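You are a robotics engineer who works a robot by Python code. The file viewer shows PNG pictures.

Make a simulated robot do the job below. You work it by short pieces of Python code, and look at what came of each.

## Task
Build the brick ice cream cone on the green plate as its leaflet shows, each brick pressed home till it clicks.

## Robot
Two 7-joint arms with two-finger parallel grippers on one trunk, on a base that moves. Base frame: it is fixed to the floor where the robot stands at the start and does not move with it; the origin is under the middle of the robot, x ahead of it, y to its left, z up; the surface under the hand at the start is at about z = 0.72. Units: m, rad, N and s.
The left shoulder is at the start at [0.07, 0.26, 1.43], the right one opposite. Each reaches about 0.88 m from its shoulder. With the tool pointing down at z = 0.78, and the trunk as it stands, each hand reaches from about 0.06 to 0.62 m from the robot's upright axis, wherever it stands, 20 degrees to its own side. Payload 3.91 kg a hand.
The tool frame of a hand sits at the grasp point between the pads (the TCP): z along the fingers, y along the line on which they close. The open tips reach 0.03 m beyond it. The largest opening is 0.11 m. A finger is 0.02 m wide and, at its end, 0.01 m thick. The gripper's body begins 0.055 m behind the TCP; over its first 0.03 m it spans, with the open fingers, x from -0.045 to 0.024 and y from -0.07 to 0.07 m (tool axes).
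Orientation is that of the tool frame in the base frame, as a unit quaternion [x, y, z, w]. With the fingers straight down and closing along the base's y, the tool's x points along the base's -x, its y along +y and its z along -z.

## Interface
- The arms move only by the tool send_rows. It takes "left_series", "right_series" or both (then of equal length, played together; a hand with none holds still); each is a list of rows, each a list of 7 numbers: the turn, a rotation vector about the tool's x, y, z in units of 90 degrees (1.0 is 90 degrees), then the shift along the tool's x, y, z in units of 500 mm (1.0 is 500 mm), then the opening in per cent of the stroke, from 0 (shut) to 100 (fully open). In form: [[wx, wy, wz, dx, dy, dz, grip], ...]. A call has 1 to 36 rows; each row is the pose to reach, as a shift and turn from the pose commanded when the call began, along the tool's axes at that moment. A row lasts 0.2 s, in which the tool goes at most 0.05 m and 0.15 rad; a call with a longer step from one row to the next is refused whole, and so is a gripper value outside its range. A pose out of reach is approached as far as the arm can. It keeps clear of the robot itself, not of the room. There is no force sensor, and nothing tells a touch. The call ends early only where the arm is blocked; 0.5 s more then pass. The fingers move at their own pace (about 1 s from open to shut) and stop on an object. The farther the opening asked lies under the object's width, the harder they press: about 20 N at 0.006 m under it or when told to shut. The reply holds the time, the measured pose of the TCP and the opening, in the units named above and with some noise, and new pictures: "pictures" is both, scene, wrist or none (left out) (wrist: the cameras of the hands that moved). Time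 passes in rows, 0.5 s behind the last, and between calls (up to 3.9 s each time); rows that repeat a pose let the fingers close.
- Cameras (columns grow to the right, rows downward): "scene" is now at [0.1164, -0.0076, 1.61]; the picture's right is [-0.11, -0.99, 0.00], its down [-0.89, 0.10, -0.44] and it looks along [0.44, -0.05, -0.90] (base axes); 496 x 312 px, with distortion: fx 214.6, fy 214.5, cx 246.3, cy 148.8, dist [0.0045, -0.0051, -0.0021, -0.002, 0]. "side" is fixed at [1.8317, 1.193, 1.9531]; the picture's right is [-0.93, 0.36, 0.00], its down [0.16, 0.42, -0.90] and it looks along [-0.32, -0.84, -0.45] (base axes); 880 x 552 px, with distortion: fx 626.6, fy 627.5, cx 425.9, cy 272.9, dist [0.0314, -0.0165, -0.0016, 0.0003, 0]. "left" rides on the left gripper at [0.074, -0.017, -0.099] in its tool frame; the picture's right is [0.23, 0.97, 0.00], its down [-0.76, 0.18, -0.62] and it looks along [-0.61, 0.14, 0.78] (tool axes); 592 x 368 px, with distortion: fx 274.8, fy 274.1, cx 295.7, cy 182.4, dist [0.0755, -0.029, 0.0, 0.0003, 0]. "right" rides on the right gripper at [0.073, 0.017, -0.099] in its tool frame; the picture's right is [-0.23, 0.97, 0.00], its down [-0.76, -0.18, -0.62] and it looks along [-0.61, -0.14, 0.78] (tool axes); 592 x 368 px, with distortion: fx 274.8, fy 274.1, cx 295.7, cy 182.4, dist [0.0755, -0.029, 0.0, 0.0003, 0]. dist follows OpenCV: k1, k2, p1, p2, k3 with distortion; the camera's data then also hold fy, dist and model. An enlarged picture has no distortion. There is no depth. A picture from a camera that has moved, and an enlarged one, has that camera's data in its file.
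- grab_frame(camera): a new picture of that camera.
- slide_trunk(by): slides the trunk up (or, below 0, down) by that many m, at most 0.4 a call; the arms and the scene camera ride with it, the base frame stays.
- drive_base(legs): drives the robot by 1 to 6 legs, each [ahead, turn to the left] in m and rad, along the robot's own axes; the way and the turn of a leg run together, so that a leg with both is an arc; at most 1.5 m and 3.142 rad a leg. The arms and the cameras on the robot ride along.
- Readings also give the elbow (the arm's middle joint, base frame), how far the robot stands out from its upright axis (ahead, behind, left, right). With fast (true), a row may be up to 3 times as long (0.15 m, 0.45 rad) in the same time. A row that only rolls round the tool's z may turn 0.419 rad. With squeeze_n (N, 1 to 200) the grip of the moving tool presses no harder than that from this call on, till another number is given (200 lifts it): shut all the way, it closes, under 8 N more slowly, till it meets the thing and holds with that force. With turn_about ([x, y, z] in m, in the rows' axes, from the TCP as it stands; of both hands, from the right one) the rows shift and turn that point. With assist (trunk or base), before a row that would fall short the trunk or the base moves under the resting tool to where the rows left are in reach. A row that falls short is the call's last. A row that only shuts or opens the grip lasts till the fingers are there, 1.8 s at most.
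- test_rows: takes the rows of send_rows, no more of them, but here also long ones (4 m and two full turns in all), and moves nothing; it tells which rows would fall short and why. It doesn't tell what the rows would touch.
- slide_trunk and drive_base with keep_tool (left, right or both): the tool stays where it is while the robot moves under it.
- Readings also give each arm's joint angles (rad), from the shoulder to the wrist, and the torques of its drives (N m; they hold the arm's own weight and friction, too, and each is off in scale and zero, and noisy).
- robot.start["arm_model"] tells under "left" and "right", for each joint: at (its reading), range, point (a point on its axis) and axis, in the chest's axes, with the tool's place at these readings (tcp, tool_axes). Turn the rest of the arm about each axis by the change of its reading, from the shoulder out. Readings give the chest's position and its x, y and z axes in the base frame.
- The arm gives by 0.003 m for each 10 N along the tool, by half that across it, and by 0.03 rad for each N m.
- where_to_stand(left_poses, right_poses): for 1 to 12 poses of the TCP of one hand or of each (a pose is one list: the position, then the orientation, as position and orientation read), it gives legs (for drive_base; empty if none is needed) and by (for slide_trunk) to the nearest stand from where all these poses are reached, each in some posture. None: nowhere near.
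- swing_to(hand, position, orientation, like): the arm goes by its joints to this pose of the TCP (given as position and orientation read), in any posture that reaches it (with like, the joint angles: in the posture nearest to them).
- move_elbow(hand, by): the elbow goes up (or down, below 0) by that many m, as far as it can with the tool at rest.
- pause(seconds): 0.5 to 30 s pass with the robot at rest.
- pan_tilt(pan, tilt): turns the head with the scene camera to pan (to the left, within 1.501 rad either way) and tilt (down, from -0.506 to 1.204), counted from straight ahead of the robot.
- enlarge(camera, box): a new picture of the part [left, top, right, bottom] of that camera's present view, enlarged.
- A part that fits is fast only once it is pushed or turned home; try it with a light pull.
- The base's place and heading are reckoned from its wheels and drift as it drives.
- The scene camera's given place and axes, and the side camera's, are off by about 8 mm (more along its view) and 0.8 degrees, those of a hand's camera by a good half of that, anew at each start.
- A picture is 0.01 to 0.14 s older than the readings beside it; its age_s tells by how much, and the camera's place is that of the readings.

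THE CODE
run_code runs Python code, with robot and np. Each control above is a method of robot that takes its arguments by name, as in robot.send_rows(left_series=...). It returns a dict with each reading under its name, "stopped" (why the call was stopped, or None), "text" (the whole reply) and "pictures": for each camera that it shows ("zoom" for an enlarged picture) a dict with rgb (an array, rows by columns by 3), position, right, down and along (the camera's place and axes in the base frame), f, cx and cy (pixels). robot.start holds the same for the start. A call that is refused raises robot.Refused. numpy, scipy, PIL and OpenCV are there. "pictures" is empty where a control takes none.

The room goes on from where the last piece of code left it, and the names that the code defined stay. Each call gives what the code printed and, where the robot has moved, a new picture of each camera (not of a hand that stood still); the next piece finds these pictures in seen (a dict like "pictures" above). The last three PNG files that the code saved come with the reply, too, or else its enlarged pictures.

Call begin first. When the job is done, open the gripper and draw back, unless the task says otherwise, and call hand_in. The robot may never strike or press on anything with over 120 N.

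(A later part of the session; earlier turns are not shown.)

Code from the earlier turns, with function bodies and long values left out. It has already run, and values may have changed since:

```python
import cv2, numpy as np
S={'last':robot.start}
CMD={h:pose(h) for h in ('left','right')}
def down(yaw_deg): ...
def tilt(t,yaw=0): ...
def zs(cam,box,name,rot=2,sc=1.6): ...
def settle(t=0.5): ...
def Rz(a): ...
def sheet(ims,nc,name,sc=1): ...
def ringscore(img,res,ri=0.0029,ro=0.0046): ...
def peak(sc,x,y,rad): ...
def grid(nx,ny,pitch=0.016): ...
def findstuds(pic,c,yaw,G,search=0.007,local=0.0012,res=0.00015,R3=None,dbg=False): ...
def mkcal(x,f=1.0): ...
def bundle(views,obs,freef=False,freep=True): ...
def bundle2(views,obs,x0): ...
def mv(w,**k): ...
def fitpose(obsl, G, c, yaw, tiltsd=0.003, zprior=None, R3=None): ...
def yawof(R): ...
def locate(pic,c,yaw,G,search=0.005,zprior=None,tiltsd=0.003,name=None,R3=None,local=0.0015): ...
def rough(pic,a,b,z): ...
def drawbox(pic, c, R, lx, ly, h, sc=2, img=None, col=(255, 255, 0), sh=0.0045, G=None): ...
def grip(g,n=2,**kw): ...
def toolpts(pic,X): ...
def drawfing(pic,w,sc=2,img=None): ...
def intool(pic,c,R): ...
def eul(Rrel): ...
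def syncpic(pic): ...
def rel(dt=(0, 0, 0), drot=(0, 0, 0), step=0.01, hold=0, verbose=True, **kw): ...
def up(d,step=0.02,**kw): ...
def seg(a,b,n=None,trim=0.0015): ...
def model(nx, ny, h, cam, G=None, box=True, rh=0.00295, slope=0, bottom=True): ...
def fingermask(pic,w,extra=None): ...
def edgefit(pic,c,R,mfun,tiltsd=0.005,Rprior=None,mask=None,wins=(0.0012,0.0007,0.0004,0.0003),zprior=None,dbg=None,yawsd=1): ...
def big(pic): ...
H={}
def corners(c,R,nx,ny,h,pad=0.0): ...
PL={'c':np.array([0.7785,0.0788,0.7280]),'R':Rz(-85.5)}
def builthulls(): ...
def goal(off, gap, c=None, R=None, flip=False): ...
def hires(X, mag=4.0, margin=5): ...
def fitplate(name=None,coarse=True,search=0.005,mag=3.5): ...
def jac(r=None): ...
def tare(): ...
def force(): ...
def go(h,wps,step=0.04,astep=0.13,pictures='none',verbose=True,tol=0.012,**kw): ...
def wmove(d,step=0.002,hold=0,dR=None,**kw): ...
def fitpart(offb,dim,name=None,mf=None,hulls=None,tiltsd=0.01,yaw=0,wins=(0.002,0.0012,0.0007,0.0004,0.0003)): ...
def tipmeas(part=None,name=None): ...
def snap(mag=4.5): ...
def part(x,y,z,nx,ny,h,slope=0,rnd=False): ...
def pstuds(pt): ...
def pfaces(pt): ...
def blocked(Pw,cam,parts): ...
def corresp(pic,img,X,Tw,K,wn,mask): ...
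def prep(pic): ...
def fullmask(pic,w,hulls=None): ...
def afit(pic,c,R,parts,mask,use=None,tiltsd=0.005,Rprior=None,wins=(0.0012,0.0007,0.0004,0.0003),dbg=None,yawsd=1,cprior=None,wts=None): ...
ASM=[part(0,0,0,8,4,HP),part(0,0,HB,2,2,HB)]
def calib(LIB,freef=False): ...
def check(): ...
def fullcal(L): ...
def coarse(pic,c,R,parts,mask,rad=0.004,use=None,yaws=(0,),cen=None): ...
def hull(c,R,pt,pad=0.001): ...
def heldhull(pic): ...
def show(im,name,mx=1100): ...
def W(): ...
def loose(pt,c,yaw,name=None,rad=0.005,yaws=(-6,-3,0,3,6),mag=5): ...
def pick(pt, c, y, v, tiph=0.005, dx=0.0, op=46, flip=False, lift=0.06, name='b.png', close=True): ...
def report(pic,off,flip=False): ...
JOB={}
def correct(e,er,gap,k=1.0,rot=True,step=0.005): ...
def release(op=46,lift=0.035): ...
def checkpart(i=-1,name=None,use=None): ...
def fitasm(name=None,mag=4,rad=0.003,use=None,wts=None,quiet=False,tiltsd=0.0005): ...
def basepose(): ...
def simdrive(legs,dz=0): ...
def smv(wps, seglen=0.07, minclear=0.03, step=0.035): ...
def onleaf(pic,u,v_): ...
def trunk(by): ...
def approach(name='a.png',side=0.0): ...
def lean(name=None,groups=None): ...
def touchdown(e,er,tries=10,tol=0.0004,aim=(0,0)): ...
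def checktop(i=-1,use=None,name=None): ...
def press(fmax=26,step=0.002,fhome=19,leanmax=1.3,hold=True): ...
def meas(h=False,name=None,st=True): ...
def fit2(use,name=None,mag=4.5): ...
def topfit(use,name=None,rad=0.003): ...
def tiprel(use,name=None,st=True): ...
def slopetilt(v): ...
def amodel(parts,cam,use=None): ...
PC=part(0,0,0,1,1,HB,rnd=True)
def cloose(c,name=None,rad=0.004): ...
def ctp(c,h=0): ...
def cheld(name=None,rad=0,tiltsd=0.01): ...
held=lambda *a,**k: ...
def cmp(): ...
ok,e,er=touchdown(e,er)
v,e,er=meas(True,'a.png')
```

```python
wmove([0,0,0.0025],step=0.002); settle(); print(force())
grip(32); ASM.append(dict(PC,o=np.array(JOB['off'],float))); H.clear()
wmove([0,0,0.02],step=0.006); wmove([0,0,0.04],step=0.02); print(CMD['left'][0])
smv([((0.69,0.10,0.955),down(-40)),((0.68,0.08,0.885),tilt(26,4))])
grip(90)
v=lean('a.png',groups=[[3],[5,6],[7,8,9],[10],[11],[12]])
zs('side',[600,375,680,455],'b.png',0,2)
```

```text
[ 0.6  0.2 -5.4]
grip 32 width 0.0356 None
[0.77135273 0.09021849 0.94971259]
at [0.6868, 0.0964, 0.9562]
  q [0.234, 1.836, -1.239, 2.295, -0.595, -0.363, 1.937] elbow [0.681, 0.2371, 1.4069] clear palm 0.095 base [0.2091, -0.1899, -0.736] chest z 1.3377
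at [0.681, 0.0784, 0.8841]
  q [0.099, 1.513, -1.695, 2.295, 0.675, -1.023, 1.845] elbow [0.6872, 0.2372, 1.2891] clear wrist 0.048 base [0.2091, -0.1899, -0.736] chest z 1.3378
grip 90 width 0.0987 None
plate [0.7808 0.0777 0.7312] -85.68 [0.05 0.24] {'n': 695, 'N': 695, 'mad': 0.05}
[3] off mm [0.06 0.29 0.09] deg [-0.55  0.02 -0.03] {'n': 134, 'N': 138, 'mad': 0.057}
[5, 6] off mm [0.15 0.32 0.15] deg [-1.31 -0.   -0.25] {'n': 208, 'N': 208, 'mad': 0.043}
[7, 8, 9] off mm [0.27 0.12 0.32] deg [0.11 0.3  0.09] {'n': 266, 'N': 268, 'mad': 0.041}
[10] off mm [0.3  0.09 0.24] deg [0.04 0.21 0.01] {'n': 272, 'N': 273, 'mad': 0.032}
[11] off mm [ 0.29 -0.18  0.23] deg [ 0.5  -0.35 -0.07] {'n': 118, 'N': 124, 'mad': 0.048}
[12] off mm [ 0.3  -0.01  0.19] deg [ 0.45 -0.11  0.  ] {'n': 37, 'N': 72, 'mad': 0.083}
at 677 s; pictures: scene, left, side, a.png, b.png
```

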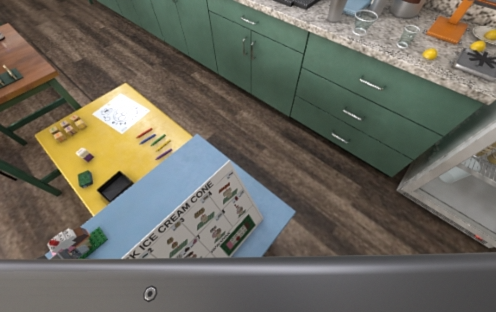

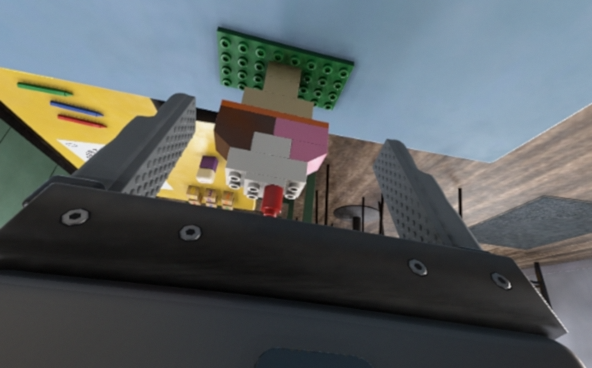

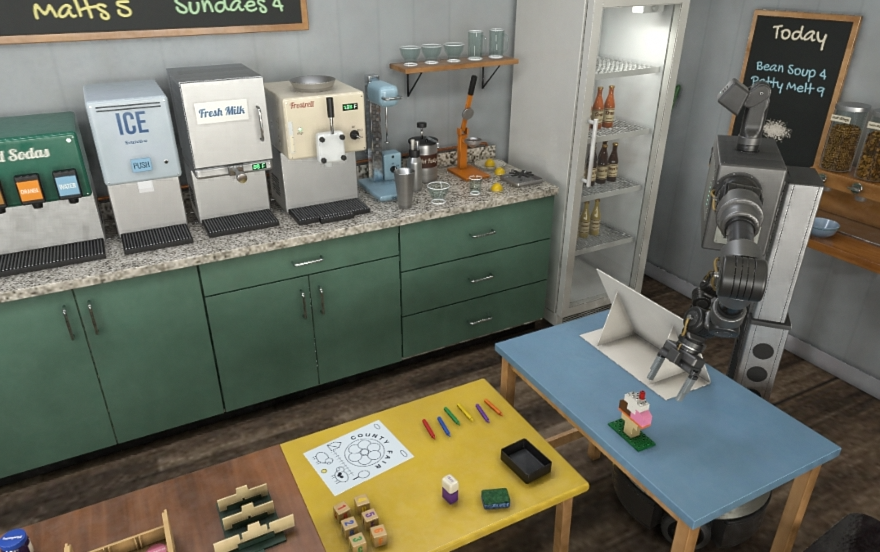

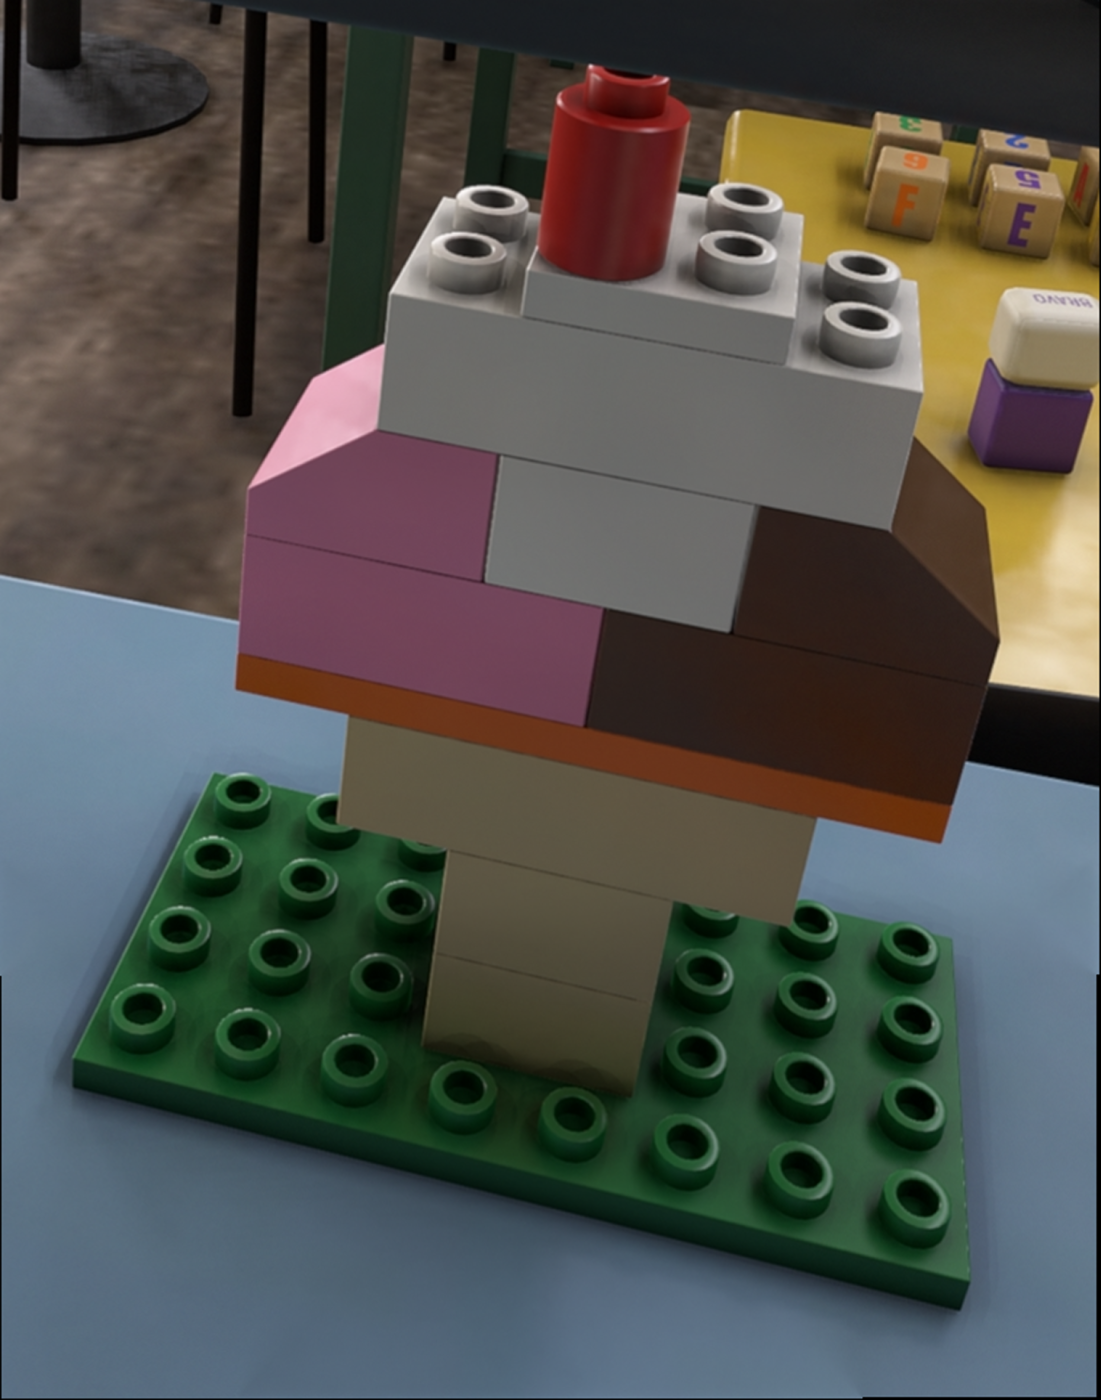

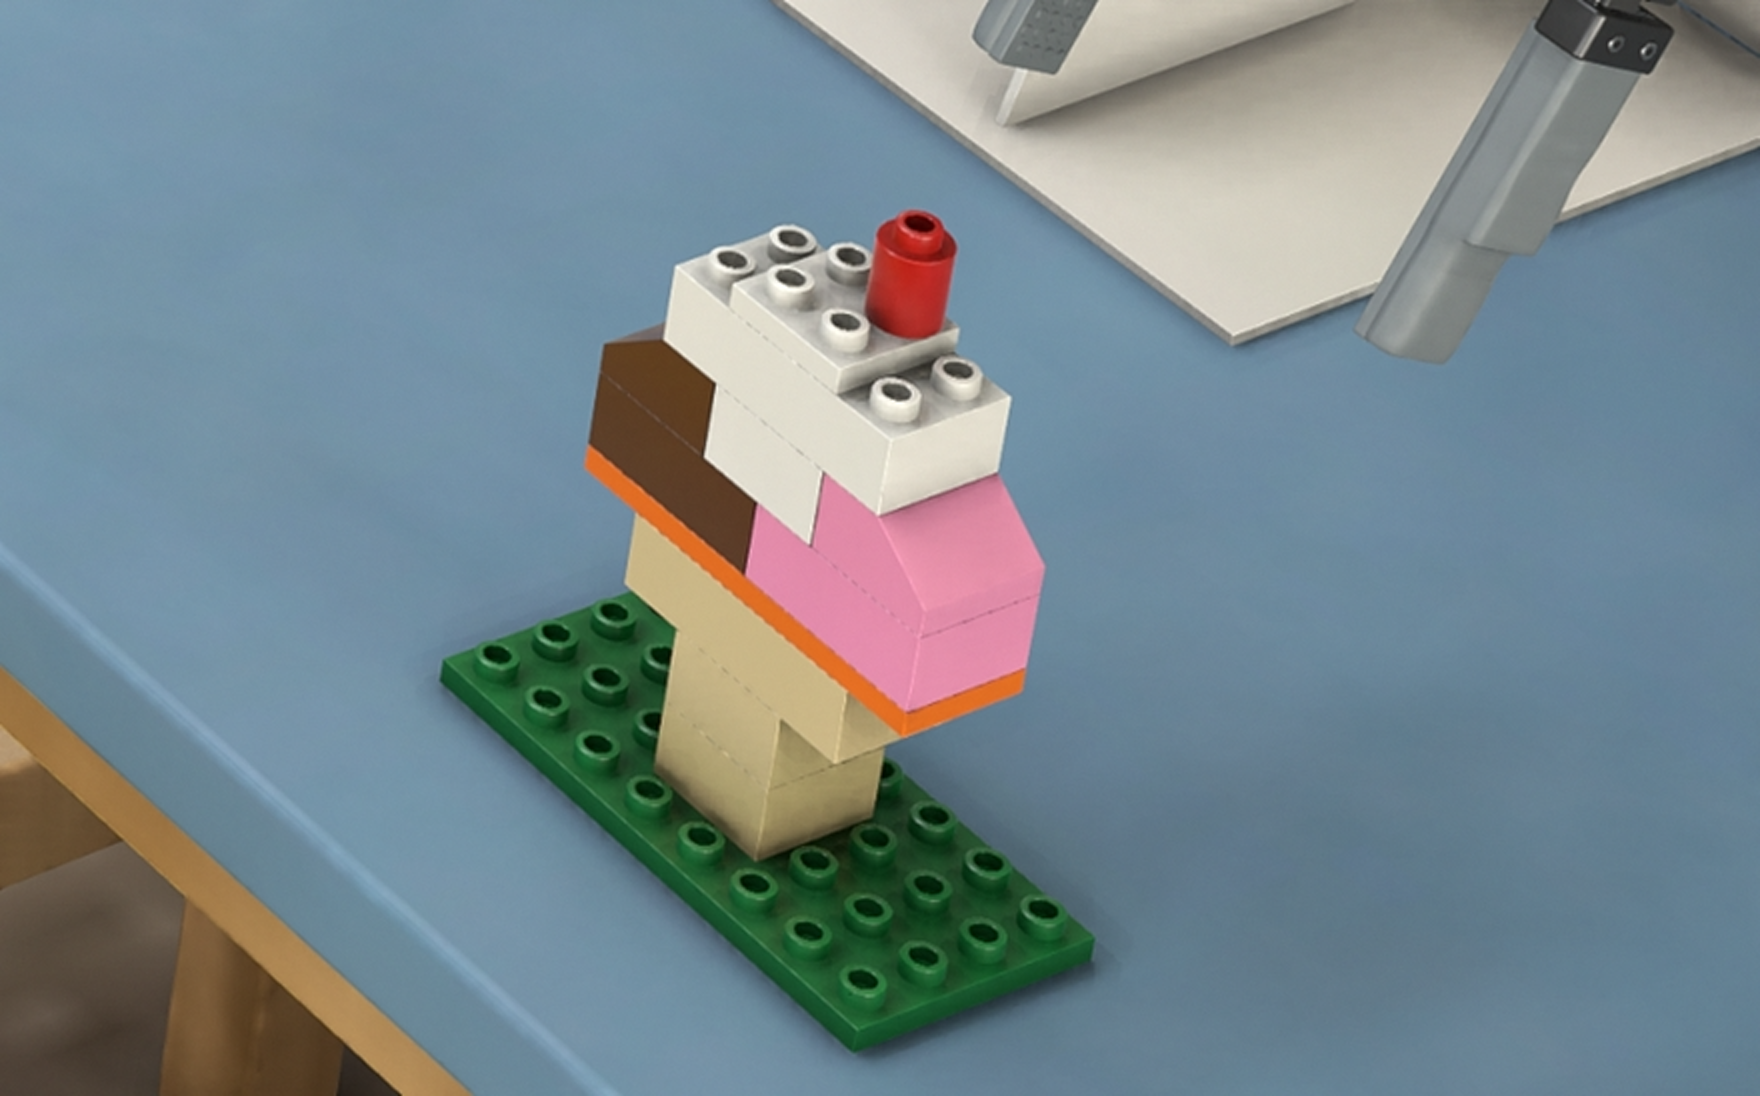

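```python
smv([((0.675,0.16,0.91),tilt(15,-10)),((0.66,0.24,0.98),down(-30))])
grip(100); settle(2)
zs('side',[612,385,660,435],'a.png',0,2)
zs('side',[560,250,860,540],'b.png',0,1.5)
print(S['last']['text'][:1500])
```

```text
at [0.6756, 0.1579, 0.9083]
  q [0.063, 1.773, -1.7, 2.194, 0.34, -0.538, 1.95] elbow [0.6837, 0.243, 1.3848] clear palm 0.124 base [0.2091, -0.1899, -0.736] chest z 1.3377
at [0.6594, 0.2401, 0.9798]
  q [0.019, 2.032, -1.674, 2.117, 0.08, -0.087, 1.724] elbow [0.6682, 0.2257, 1.4801] clear palm 0.188 base [0.2091, -0.1899, -0.736] chest z 1.3398
grip 100 width 0.1097 None
time: 682.7
left_position: [0.6583, 0.2395, 0.9801]
left_orientation: [0.26, 0.966, 0.001, 0.004]
left_width: 0.1097
left_joint angles: [0.019, 2.032, -1.677, 2.117, 0.082, -0.089, 1.723]
left_joint torques: [0.16, 20.02, 0.09, -0.9, 0.01, -0.22, 0.01]
left_elbow: [0.6687, 0.2281, 1.4834]
right_position: [-0.0392, -0.5387, 0.5199]
right_orientation: [0.312, 0.945, -0.093, -0.037]
right_width: 0.1099
right_joint angles: [-0.447, 0.213, 0.017, 0.902, 0.0, -0.457, -0.016]
right_joint torques: [-4.44, 4.9, 1.07, 3.14, 0.44, 0.12, 0.0]
right_elbow: [-0.0641, -0.3996, 0.9931]
trunk travel left (down, up): [-0.848, 0.092]
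robot x, y, heading: [0.2091, -0.1899, -0.736]
stands out: [0.284, 0.284, 0.688, 0.498]
chest position: [0.2098, -0.187, 1.3398]
chest axes: [[0.7433, -0.6689, 0.0], [0.6689, 0.7433, -0.0001], [0.0001, 0.0001, 1.0]]
head pan, tilt: [-0.002, 1.0]
at 683 s; pictures: scene, left, side, a.png, b.png
```

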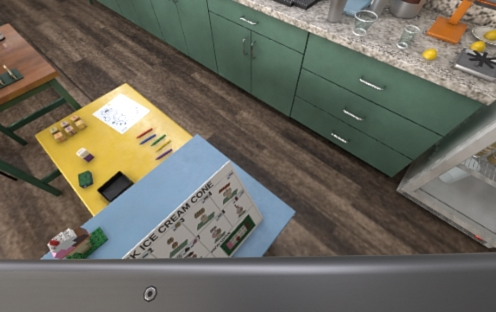

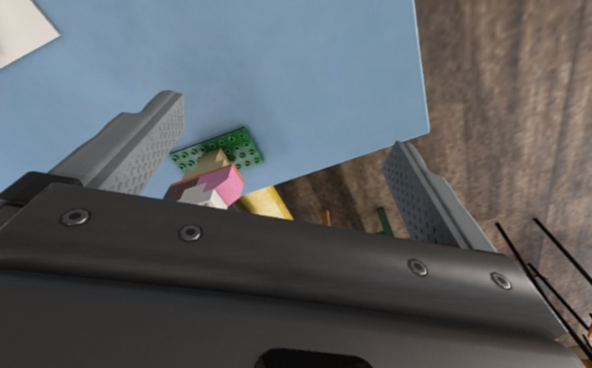

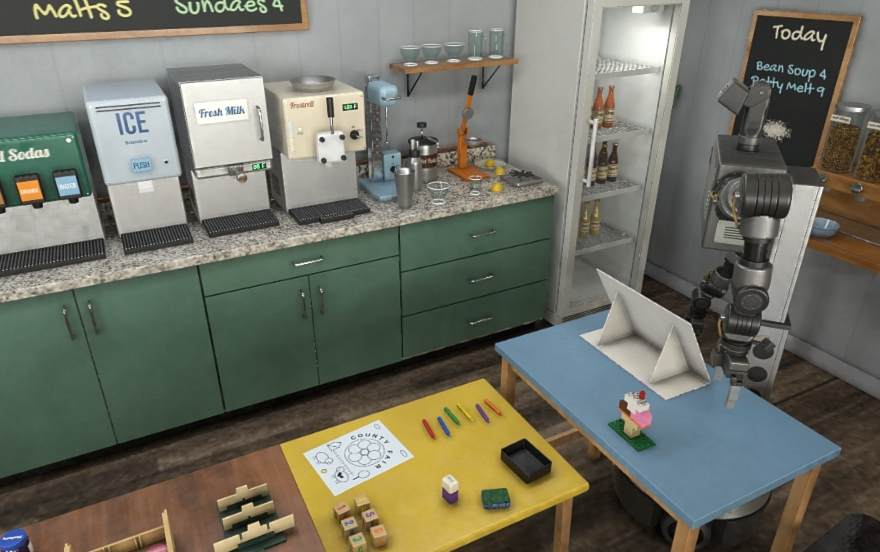

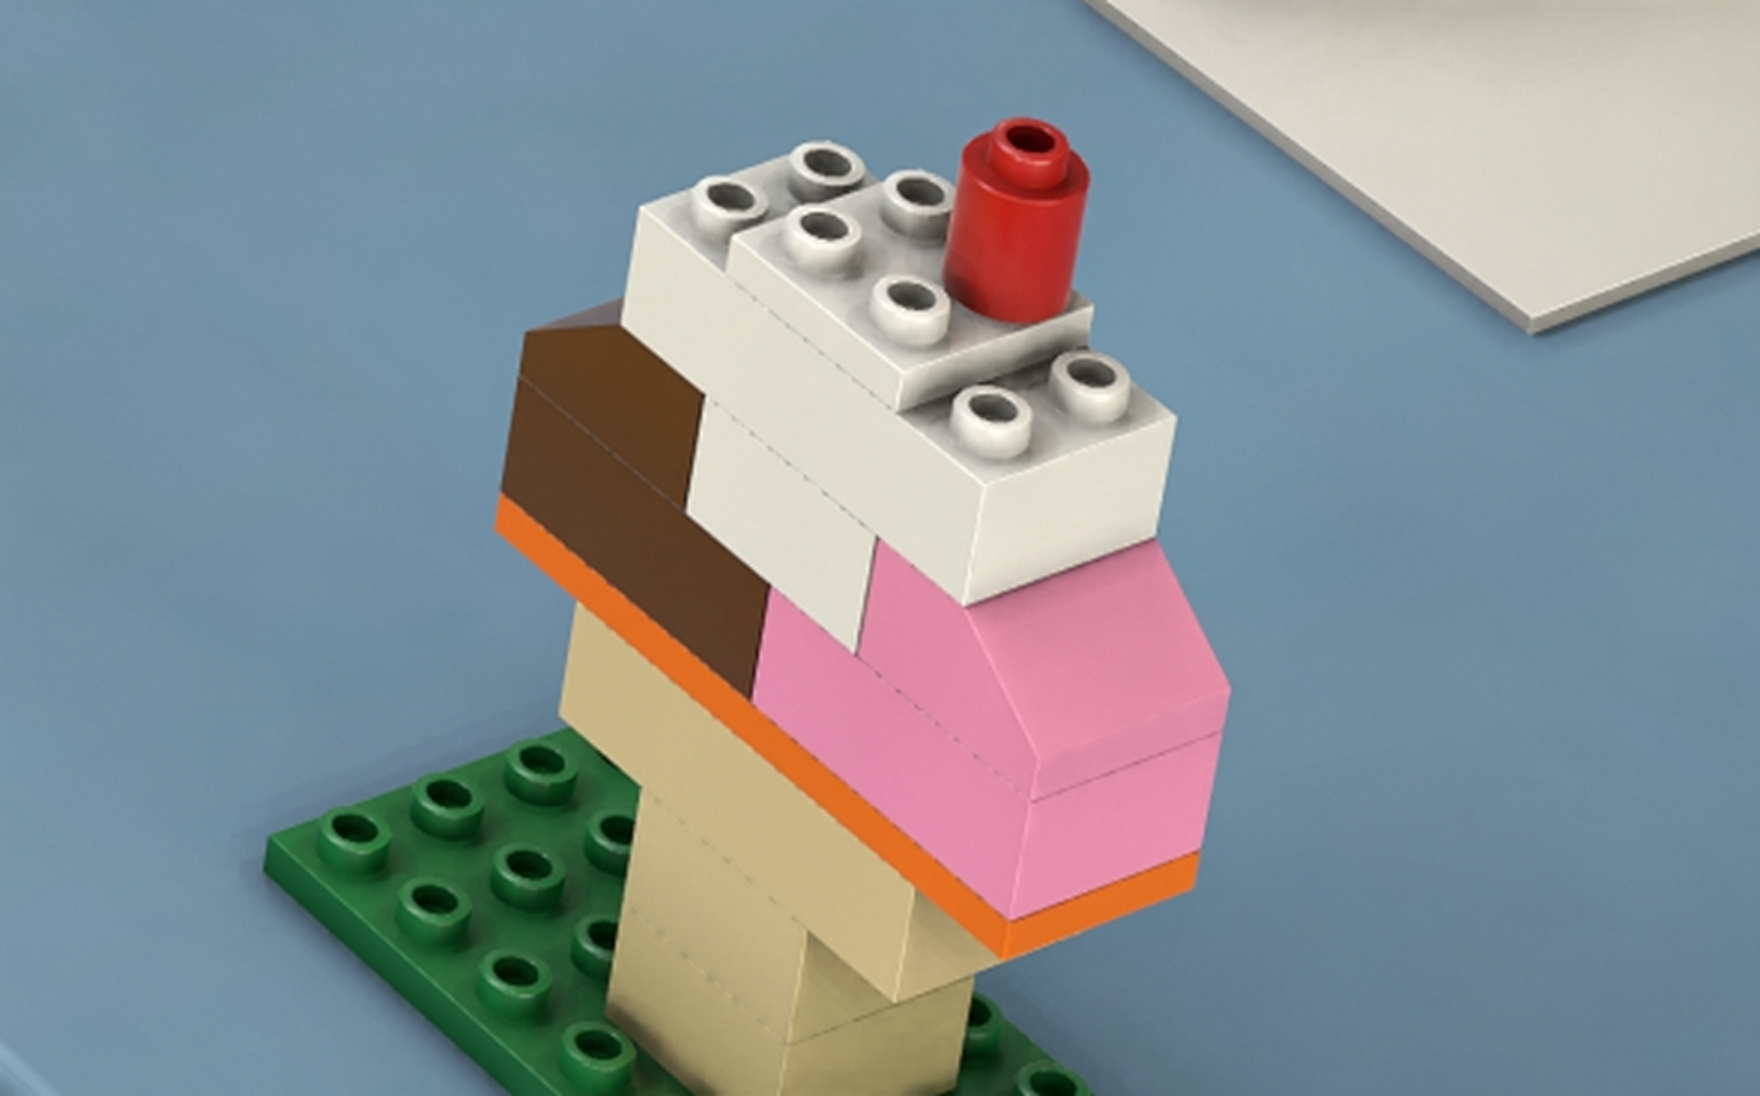

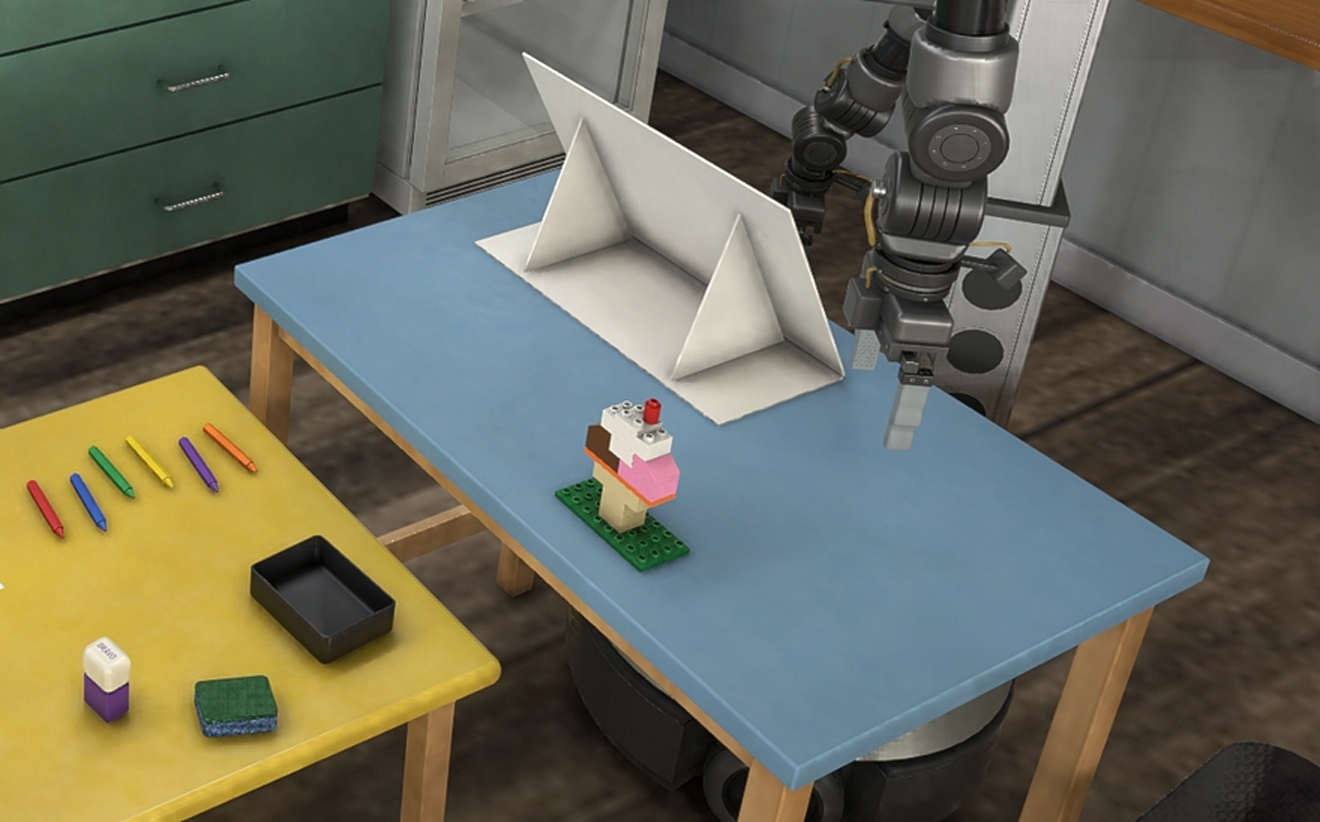

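Request:
hand_in()

```text
Handed in.
```

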